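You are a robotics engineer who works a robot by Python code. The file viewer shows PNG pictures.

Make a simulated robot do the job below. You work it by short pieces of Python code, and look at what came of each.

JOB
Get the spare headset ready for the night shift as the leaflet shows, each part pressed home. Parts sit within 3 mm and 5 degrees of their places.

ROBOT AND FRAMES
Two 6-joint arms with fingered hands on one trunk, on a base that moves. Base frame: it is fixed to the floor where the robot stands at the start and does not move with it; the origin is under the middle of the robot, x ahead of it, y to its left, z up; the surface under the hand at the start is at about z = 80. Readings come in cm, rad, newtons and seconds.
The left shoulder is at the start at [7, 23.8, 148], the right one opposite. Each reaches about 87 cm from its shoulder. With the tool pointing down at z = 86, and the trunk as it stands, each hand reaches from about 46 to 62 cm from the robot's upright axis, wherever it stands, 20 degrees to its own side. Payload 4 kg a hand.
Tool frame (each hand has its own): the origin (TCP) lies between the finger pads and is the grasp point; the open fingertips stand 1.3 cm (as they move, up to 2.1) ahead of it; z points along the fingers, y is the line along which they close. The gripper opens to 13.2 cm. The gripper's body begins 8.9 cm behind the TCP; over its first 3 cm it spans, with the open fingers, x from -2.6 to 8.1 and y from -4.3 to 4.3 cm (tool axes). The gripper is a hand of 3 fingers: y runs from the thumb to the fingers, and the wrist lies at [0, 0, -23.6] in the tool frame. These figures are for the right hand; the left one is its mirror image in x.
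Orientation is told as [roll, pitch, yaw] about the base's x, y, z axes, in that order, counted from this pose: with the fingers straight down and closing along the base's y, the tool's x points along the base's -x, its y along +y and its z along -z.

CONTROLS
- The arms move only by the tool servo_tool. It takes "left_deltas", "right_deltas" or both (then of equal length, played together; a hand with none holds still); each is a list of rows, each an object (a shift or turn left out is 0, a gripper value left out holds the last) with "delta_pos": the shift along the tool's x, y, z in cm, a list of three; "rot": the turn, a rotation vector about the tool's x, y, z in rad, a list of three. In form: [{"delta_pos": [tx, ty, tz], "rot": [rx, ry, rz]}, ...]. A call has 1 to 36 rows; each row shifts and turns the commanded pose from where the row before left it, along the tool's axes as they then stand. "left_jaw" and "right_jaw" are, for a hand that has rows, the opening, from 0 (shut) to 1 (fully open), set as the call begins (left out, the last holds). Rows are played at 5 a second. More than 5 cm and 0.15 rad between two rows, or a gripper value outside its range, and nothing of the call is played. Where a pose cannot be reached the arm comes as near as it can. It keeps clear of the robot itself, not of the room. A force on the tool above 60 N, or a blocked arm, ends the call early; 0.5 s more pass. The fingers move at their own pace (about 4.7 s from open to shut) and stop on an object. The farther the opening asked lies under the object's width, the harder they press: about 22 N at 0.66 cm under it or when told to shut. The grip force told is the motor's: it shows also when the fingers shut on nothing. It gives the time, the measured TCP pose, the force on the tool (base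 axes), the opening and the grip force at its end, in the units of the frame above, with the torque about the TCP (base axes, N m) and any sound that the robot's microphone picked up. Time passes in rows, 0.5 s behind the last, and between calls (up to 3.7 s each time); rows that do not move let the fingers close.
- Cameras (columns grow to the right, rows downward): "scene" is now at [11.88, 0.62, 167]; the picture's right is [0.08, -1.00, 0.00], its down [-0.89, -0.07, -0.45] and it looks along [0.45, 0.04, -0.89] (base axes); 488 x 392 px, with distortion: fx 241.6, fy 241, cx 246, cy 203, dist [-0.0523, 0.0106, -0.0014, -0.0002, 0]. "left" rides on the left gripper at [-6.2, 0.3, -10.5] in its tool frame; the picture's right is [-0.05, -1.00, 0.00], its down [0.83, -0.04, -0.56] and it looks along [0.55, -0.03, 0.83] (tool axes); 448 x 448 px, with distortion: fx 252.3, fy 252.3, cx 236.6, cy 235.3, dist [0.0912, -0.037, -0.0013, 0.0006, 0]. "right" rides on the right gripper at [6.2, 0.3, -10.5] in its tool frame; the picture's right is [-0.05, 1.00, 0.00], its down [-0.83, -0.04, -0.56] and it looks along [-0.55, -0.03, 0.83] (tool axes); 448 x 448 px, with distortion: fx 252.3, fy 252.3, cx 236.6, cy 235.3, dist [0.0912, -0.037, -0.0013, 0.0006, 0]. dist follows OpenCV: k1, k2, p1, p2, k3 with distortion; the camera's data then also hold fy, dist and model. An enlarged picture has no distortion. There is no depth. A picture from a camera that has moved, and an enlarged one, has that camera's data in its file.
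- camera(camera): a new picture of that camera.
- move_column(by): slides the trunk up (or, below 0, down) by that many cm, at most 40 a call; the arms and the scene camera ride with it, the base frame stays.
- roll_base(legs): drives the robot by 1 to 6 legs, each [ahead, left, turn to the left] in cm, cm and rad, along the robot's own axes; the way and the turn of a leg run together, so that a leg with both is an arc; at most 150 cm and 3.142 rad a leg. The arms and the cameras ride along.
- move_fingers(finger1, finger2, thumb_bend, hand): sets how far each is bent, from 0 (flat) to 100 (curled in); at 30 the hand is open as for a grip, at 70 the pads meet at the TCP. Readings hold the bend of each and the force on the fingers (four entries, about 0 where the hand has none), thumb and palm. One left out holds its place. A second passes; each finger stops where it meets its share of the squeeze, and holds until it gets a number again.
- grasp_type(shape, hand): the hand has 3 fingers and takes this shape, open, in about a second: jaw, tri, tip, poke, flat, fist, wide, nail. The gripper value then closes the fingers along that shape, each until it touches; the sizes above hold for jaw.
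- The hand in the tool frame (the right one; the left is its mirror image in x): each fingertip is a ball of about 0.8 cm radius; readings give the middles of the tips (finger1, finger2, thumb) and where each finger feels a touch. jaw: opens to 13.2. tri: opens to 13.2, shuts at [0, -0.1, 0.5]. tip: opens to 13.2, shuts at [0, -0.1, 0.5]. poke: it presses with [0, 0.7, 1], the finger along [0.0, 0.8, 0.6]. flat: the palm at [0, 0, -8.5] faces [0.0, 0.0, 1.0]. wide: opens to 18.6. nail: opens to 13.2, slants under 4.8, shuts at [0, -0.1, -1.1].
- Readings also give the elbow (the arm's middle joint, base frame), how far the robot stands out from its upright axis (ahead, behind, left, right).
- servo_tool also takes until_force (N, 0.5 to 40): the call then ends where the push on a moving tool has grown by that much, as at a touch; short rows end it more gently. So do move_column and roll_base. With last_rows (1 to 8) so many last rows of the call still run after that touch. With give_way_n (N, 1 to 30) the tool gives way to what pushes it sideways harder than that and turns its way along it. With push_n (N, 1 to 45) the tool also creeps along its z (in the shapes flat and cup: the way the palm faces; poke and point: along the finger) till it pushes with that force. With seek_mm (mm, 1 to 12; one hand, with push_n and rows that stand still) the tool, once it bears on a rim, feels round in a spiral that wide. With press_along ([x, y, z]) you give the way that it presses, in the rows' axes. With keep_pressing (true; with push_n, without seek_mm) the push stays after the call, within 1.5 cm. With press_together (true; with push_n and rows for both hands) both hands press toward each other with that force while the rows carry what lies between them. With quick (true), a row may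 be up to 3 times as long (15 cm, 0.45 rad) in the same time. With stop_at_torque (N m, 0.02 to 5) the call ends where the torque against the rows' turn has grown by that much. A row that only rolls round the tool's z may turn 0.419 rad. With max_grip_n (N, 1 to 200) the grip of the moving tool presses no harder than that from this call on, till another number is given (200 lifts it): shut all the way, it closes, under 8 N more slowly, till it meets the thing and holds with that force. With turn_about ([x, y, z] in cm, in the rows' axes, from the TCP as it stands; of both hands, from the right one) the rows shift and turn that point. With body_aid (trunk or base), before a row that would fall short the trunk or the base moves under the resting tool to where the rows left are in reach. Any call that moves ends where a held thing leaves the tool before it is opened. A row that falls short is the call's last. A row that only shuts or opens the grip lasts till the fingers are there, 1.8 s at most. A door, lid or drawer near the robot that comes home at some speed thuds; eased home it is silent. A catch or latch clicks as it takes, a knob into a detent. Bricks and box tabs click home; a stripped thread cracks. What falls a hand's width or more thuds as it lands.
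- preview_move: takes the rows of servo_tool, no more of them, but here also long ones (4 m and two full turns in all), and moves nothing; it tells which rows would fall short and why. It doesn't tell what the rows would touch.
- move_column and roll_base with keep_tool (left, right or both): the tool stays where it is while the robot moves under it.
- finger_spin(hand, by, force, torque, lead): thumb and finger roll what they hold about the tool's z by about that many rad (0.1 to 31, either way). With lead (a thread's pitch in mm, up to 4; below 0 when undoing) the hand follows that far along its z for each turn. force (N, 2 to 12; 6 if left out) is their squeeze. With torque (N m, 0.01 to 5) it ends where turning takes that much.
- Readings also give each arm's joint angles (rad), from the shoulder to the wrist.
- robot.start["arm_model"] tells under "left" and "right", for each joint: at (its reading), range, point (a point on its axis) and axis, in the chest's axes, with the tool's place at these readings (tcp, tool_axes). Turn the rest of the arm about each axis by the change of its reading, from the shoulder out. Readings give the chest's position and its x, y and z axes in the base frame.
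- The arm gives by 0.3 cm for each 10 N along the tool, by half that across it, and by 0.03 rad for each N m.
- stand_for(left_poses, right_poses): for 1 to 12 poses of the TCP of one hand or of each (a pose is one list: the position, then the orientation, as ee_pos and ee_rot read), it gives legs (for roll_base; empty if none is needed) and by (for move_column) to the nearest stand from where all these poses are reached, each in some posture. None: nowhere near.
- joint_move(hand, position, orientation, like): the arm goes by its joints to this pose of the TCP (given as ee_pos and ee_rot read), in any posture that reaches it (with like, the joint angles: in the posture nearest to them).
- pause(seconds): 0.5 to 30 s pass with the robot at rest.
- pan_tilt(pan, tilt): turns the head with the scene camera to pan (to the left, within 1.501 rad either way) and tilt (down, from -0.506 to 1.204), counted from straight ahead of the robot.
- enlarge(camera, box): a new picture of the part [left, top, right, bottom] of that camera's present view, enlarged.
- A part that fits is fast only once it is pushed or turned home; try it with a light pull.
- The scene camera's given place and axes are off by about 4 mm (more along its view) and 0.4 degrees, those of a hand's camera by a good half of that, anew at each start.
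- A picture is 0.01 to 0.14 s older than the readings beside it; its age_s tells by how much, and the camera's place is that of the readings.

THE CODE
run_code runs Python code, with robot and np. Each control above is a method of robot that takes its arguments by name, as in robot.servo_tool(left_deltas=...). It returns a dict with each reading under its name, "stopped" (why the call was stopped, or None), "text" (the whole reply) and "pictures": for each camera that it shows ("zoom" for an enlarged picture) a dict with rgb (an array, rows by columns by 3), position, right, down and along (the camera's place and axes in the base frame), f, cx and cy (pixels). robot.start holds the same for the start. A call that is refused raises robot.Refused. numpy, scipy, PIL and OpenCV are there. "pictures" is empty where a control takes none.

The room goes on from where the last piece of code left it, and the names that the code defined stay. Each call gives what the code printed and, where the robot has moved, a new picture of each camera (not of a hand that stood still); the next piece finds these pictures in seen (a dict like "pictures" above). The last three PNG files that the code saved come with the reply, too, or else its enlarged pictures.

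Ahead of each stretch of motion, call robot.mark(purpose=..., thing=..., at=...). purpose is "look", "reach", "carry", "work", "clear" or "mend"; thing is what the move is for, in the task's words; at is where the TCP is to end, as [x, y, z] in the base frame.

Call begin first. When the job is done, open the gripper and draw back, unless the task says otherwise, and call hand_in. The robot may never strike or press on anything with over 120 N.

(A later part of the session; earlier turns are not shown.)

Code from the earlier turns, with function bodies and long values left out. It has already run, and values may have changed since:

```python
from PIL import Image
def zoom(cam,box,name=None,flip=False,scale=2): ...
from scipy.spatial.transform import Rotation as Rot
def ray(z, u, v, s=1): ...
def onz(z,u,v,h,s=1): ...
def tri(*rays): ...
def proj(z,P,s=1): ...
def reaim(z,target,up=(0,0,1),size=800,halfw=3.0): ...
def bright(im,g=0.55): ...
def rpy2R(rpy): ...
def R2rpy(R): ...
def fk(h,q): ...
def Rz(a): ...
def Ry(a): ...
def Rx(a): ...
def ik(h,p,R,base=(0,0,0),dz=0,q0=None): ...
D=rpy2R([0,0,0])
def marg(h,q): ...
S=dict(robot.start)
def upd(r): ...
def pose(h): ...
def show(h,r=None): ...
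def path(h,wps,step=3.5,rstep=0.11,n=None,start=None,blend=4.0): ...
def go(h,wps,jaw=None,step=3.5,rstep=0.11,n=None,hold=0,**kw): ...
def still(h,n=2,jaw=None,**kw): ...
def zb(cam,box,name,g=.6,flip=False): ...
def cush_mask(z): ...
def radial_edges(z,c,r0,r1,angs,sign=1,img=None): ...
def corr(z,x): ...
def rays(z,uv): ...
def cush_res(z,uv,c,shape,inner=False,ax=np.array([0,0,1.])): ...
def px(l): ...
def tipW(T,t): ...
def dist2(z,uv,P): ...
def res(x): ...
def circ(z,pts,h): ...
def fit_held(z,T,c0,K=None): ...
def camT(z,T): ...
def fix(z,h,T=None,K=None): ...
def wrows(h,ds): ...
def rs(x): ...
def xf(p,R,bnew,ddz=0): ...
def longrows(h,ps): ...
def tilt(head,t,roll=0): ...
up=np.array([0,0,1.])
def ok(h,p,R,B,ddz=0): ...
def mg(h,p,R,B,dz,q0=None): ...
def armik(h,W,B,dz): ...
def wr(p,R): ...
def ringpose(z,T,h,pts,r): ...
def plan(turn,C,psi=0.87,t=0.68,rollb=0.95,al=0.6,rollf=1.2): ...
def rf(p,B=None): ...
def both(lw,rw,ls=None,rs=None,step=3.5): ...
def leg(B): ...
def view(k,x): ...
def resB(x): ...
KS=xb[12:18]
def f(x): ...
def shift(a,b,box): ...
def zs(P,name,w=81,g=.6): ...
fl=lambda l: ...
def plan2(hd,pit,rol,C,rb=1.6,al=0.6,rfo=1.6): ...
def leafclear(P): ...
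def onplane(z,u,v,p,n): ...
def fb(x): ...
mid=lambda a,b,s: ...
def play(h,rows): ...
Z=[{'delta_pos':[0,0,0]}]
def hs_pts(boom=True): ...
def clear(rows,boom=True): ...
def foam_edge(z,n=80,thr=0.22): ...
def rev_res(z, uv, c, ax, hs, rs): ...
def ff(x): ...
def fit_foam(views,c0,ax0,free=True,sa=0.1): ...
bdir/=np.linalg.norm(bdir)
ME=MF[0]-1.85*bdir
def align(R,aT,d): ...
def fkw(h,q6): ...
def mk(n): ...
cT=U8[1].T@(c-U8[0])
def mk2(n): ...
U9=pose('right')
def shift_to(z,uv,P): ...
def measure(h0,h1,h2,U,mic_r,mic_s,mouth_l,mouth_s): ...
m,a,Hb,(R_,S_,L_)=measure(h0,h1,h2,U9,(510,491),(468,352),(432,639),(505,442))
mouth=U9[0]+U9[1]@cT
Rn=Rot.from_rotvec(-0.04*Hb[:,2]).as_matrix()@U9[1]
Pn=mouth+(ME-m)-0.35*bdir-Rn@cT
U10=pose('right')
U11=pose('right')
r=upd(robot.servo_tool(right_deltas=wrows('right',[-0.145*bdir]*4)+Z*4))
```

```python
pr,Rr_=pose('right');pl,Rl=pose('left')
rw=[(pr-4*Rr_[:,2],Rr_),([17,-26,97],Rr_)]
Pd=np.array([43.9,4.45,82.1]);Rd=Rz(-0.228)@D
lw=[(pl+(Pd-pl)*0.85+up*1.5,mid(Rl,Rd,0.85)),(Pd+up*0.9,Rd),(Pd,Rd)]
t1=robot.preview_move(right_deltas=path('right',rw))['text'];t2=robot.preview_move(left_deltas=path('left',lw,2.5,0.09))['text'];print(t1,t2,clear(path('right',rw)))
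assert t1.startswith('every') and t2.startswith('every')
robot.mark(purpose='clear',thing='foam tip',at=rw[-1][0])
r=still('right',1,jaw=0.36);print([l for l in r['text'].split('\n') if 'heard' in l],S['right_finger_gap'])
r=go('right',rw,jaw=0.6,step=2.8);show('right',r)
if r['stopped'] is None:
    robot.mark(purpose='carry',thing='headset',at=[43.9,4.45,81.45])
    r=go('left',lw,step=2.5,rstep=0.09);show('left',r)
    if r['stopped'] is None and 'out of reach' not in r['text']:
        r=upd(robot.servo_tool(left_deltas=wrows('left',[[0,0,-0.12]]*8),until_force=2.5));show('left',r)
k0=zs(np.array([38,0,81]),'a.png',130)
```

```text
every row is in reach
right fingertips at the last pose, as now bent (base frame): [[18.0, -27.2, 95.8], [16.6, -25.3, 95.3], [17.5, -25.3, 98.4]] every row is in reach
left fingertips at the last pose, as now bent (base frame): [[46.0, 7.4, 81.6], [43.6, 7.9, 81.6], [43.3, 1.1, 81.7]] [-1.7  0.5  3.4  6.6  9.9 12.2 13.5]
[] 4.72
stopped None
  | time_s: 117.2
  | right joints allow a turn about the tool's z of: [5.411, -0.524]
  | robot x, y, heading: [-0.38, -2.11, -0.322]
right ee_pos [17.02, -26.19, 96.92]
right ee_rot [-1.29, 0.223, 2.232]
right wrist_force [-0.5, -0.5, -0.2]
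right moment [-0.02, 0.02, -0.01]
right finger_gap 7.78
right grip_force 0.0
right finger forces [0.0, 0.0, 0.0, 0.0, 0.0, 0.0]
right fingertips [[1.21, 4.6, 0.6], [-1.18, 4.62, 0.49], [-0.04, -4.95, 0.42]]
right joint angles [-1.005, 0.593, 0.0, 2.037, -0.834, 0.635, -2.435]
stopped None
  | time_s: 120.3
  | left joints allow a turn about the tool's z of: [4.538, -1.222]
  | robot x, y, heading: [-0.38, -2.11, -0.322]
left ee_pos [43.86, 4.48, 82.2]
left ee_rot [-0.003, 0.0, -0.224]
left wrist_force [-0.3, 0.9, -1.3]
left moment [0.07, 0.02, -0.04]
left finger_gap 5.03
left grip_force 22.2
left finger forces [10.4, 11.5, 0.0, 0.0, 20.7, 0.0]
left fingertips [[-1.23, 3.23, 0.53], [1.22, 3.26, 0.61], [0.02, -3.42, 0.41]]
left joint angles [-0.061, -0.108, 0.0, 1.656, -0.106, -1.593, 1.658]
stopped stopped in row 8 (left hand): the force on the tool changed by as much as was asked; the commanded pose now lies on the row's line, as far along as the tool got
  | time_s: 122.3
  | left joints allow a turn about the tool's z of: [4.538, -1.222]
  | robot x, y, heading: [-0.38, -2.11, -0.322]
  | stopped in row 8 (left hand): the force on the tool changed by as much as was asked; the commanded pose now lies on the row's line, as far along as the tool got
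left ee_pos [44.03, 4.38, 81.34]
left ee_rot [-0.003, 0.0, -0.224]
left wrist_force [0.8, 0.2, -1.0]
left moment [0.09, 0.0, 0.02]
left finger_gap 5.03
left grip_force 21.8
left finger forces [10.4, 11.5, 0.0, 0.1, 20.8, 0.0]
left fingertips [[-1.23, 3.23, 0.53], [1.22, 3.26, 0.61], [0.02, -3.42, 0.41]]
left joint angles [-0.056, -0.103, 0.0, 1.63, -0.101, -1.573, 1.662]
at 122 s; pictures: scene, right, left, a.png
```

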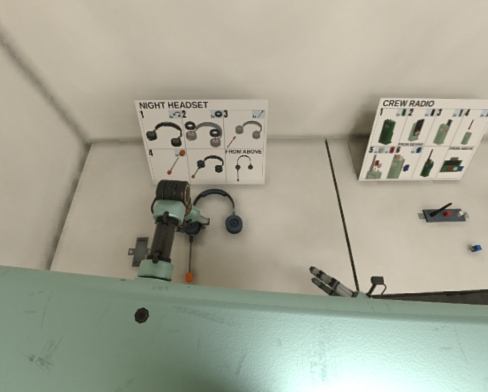

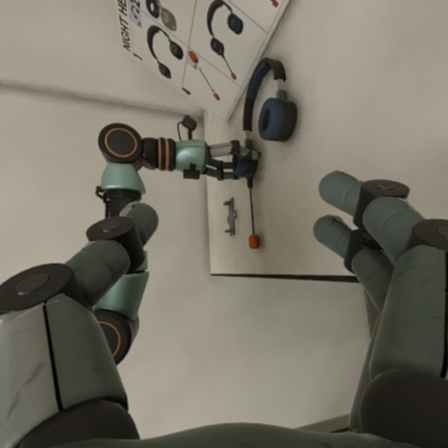

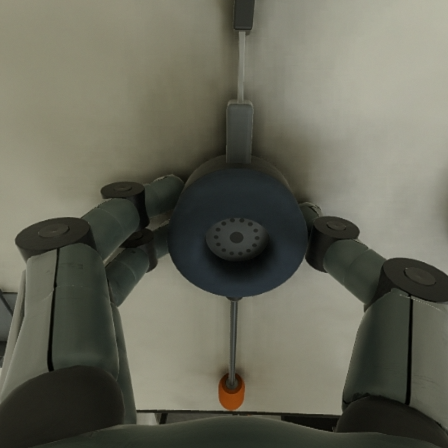

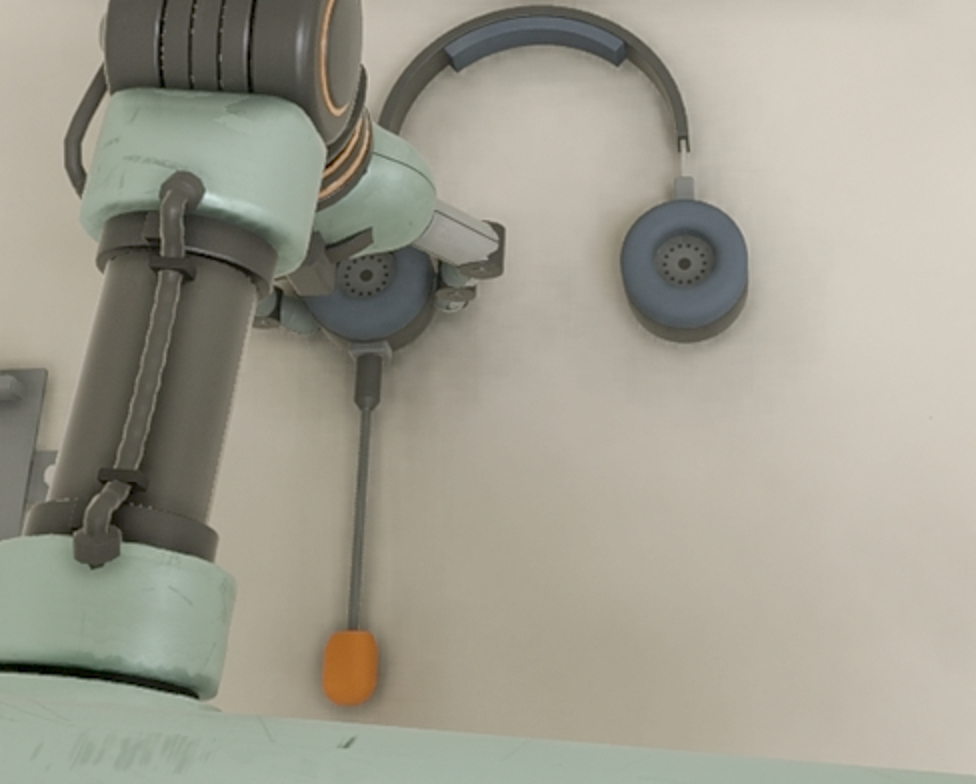

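```python
pl,Rl=pose('left')
lw=[(pl+[0,0.3,5],Rl),([46,17,97],Rl)]
t=robot.preview_move(left_deltas=path('left',lw,2.8))['text'];print(t);assert t.startswith('every')
robot.mark(purpose='clear',thing='headset',at=lw[-1][0])
r=still('left',1,jaw=0.66);show('left',r)
r=go('left',lw,step=2.8,jaw=0.8);show('left',r)
k1=zs(np.array([41,0,81]),'a.png',135)
rc=robot.camera(camera='right')['pictures']['right']
def zr(P,w,name):
    c=proj(rc,P)[0];z=zoom('right',[int(c[0]-w/2),int(c[1]-w/2),int(c[0]-w/2)+w,int(c[1]-w/2)+w]);
    Image.fromarray(np.ascontiguousarray(np.rot90(bright(z['rgb'],.55),-1))).resize((896,896),Image.BICUBIC).save(name);return z
k2=zr([42,-3,82],90,'b.png');k3=zr([33,7,81.2],95,'c.png')
```

```text
every row is in reach
left fingertips at the last pose, as now bent (base frame): [[47.9, 20.0, 96.6], [45.5, 20.6, 96.6], [45.2, 13.8, 96.7]]
stopped None
  | time_s: 124.4
  | left joints allow a turn about the tool's z of: [4.538, -1.222]
  | robot x, y, heading: [-0.38, -2.11, -0.322]
left ee_pos [44.05, 4.43, 81.31]
left ee_rot [-0.003, 0.0, -0.224]
left wrist_force [-0.1, 0.6, 1.1]
left moment [0.04, 0.01, 0.02]
left finger_gap 8.72
left grip_force 0.0
left finger forces [0.1, 1.0, 0.1, 0.0, 0.0, 0.1]
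left fingertips [[-1.21, 5.33, 0.48], [1.21, 5.07, 0.48], [-0.02, -5.3, 0.32]]
left joint angles [-0.056, -0.101, 0.0, 1.628, -0.098, -1.569, 1.662]
stopped None
  | time_s: 126.8
  | left joints allow a turn about the tool's z of: [4.887, -1.047]
  | robot x, y, heading: [-0.38, -2.11, -0.322]
left ee_pos [46.05, 16.88, 97.24]
left ee_rot [-0.006, -0.001, -0.222]
left wrist_force [0.7, -0.1, 0.5]
left moment [0.01, -0.02, -0.02]
left finger_gap 10.33
left grip_force 0.1
left finger forces [0.0, 0.0, 0.0, 0.1, 0.0, 0.0]
left fingertips [[-1.2, 6.07, 0.55], [1.16, 6.14, 0.5], [0.02, -6.32, 0.43]]
left joint angles [-0.068, 0.49, 0.0, 2.084, 0.536, -1.948, 1.92]
at 127 s; pictures: scene, left, a.png, b.png, c.png
```

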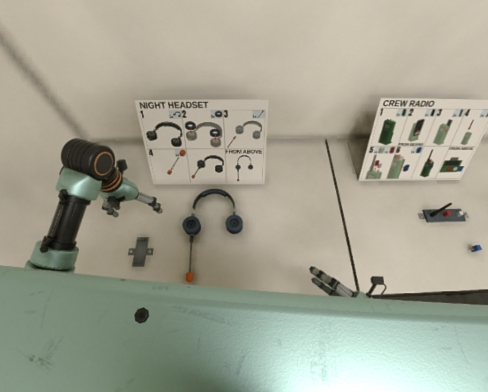

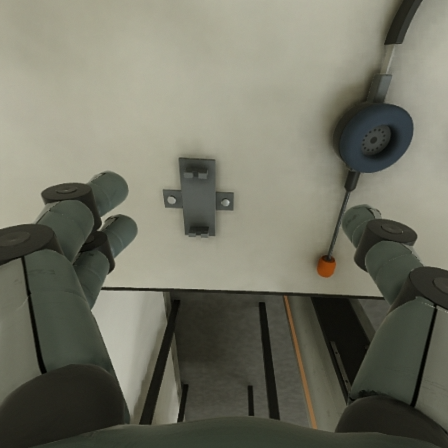

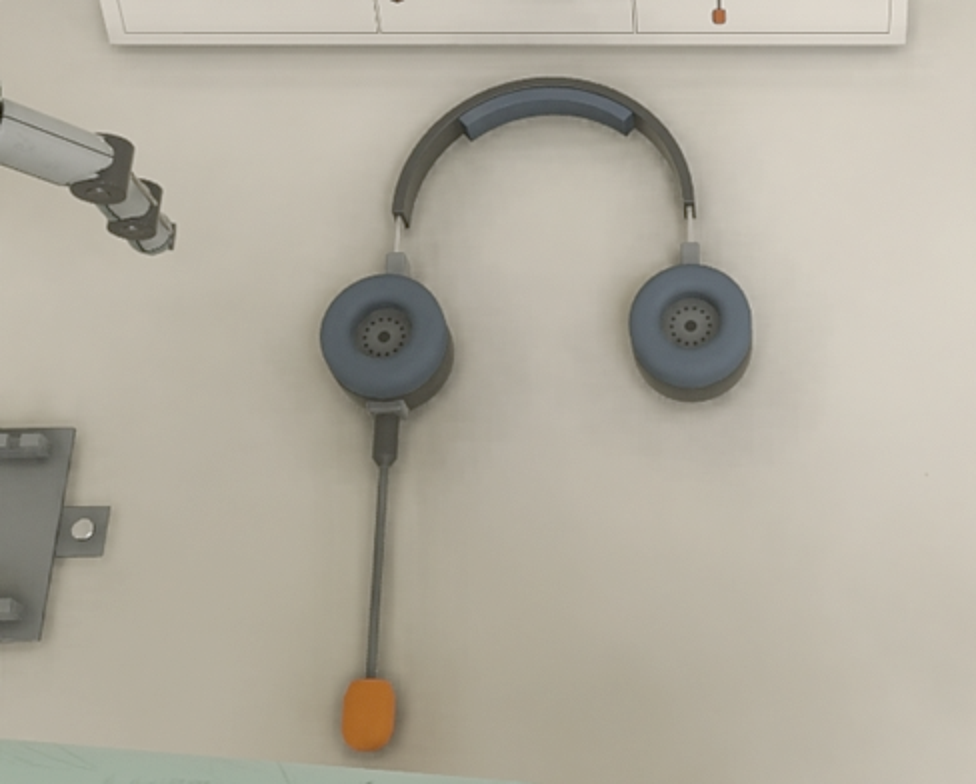

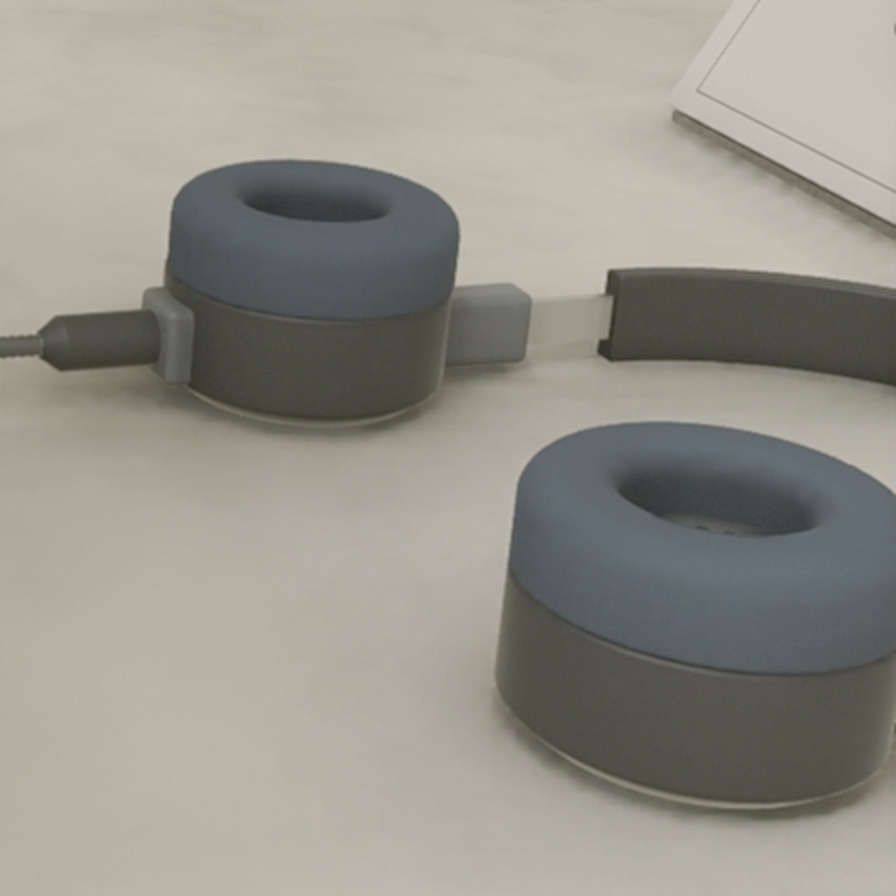

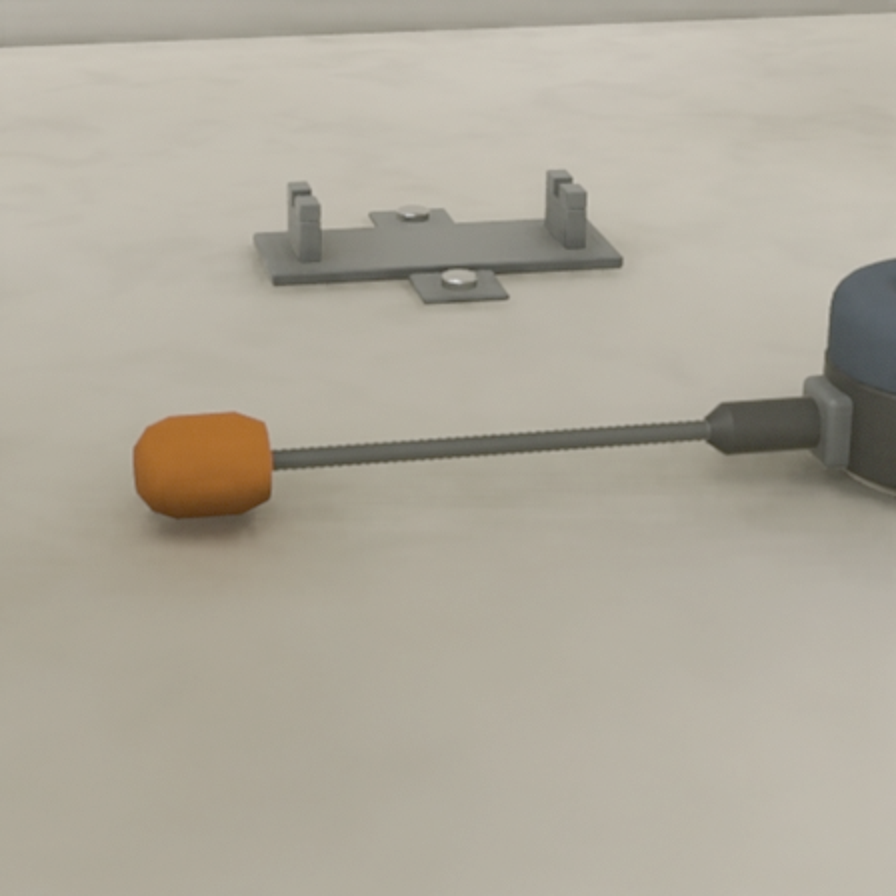

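```python
z=corr(k1,KS);dl,dr=onz(z,384,337,83,2),onz(z,690,326,83,2)
hd=np.arctan2(*(dl-dr)[1::-1])-np.pi/2
un=lambda u,v:(v,895-u)
R_=fix(k3,'right')
a=tri(ray(z,384,465,2),ray(R_,*un(708,430),2));b=tri(ray(z,371,680,2),ray(R_,*un(272,460),2))
v=a[0]-b[0];print(dl,dr,a,b)
print('headset heading',np.degrees(hd),'boom yaw off',np.degrees(np.arctan2(v[1],v[0])-hd),'pitch',np.degrees(np.arcsin(v[2]/np.linalg.norm(v))))
```

```text
[44.106  4.453 83.   ] [41.238 -9.598 83.   ] (array([38.553,  5.599, 81.203]), [0.024, 0.024]) (array([29.021,  7.521, 81.211]), [0.005, 0.005])
headset heading -11.535122759449177 boom yaw off 0.13727091135580885 pitch -0.04385840037027531
at 127 s; pictures: none, as the robot has not moved
```

Request:
hand_in()

```text
Handed in.
```

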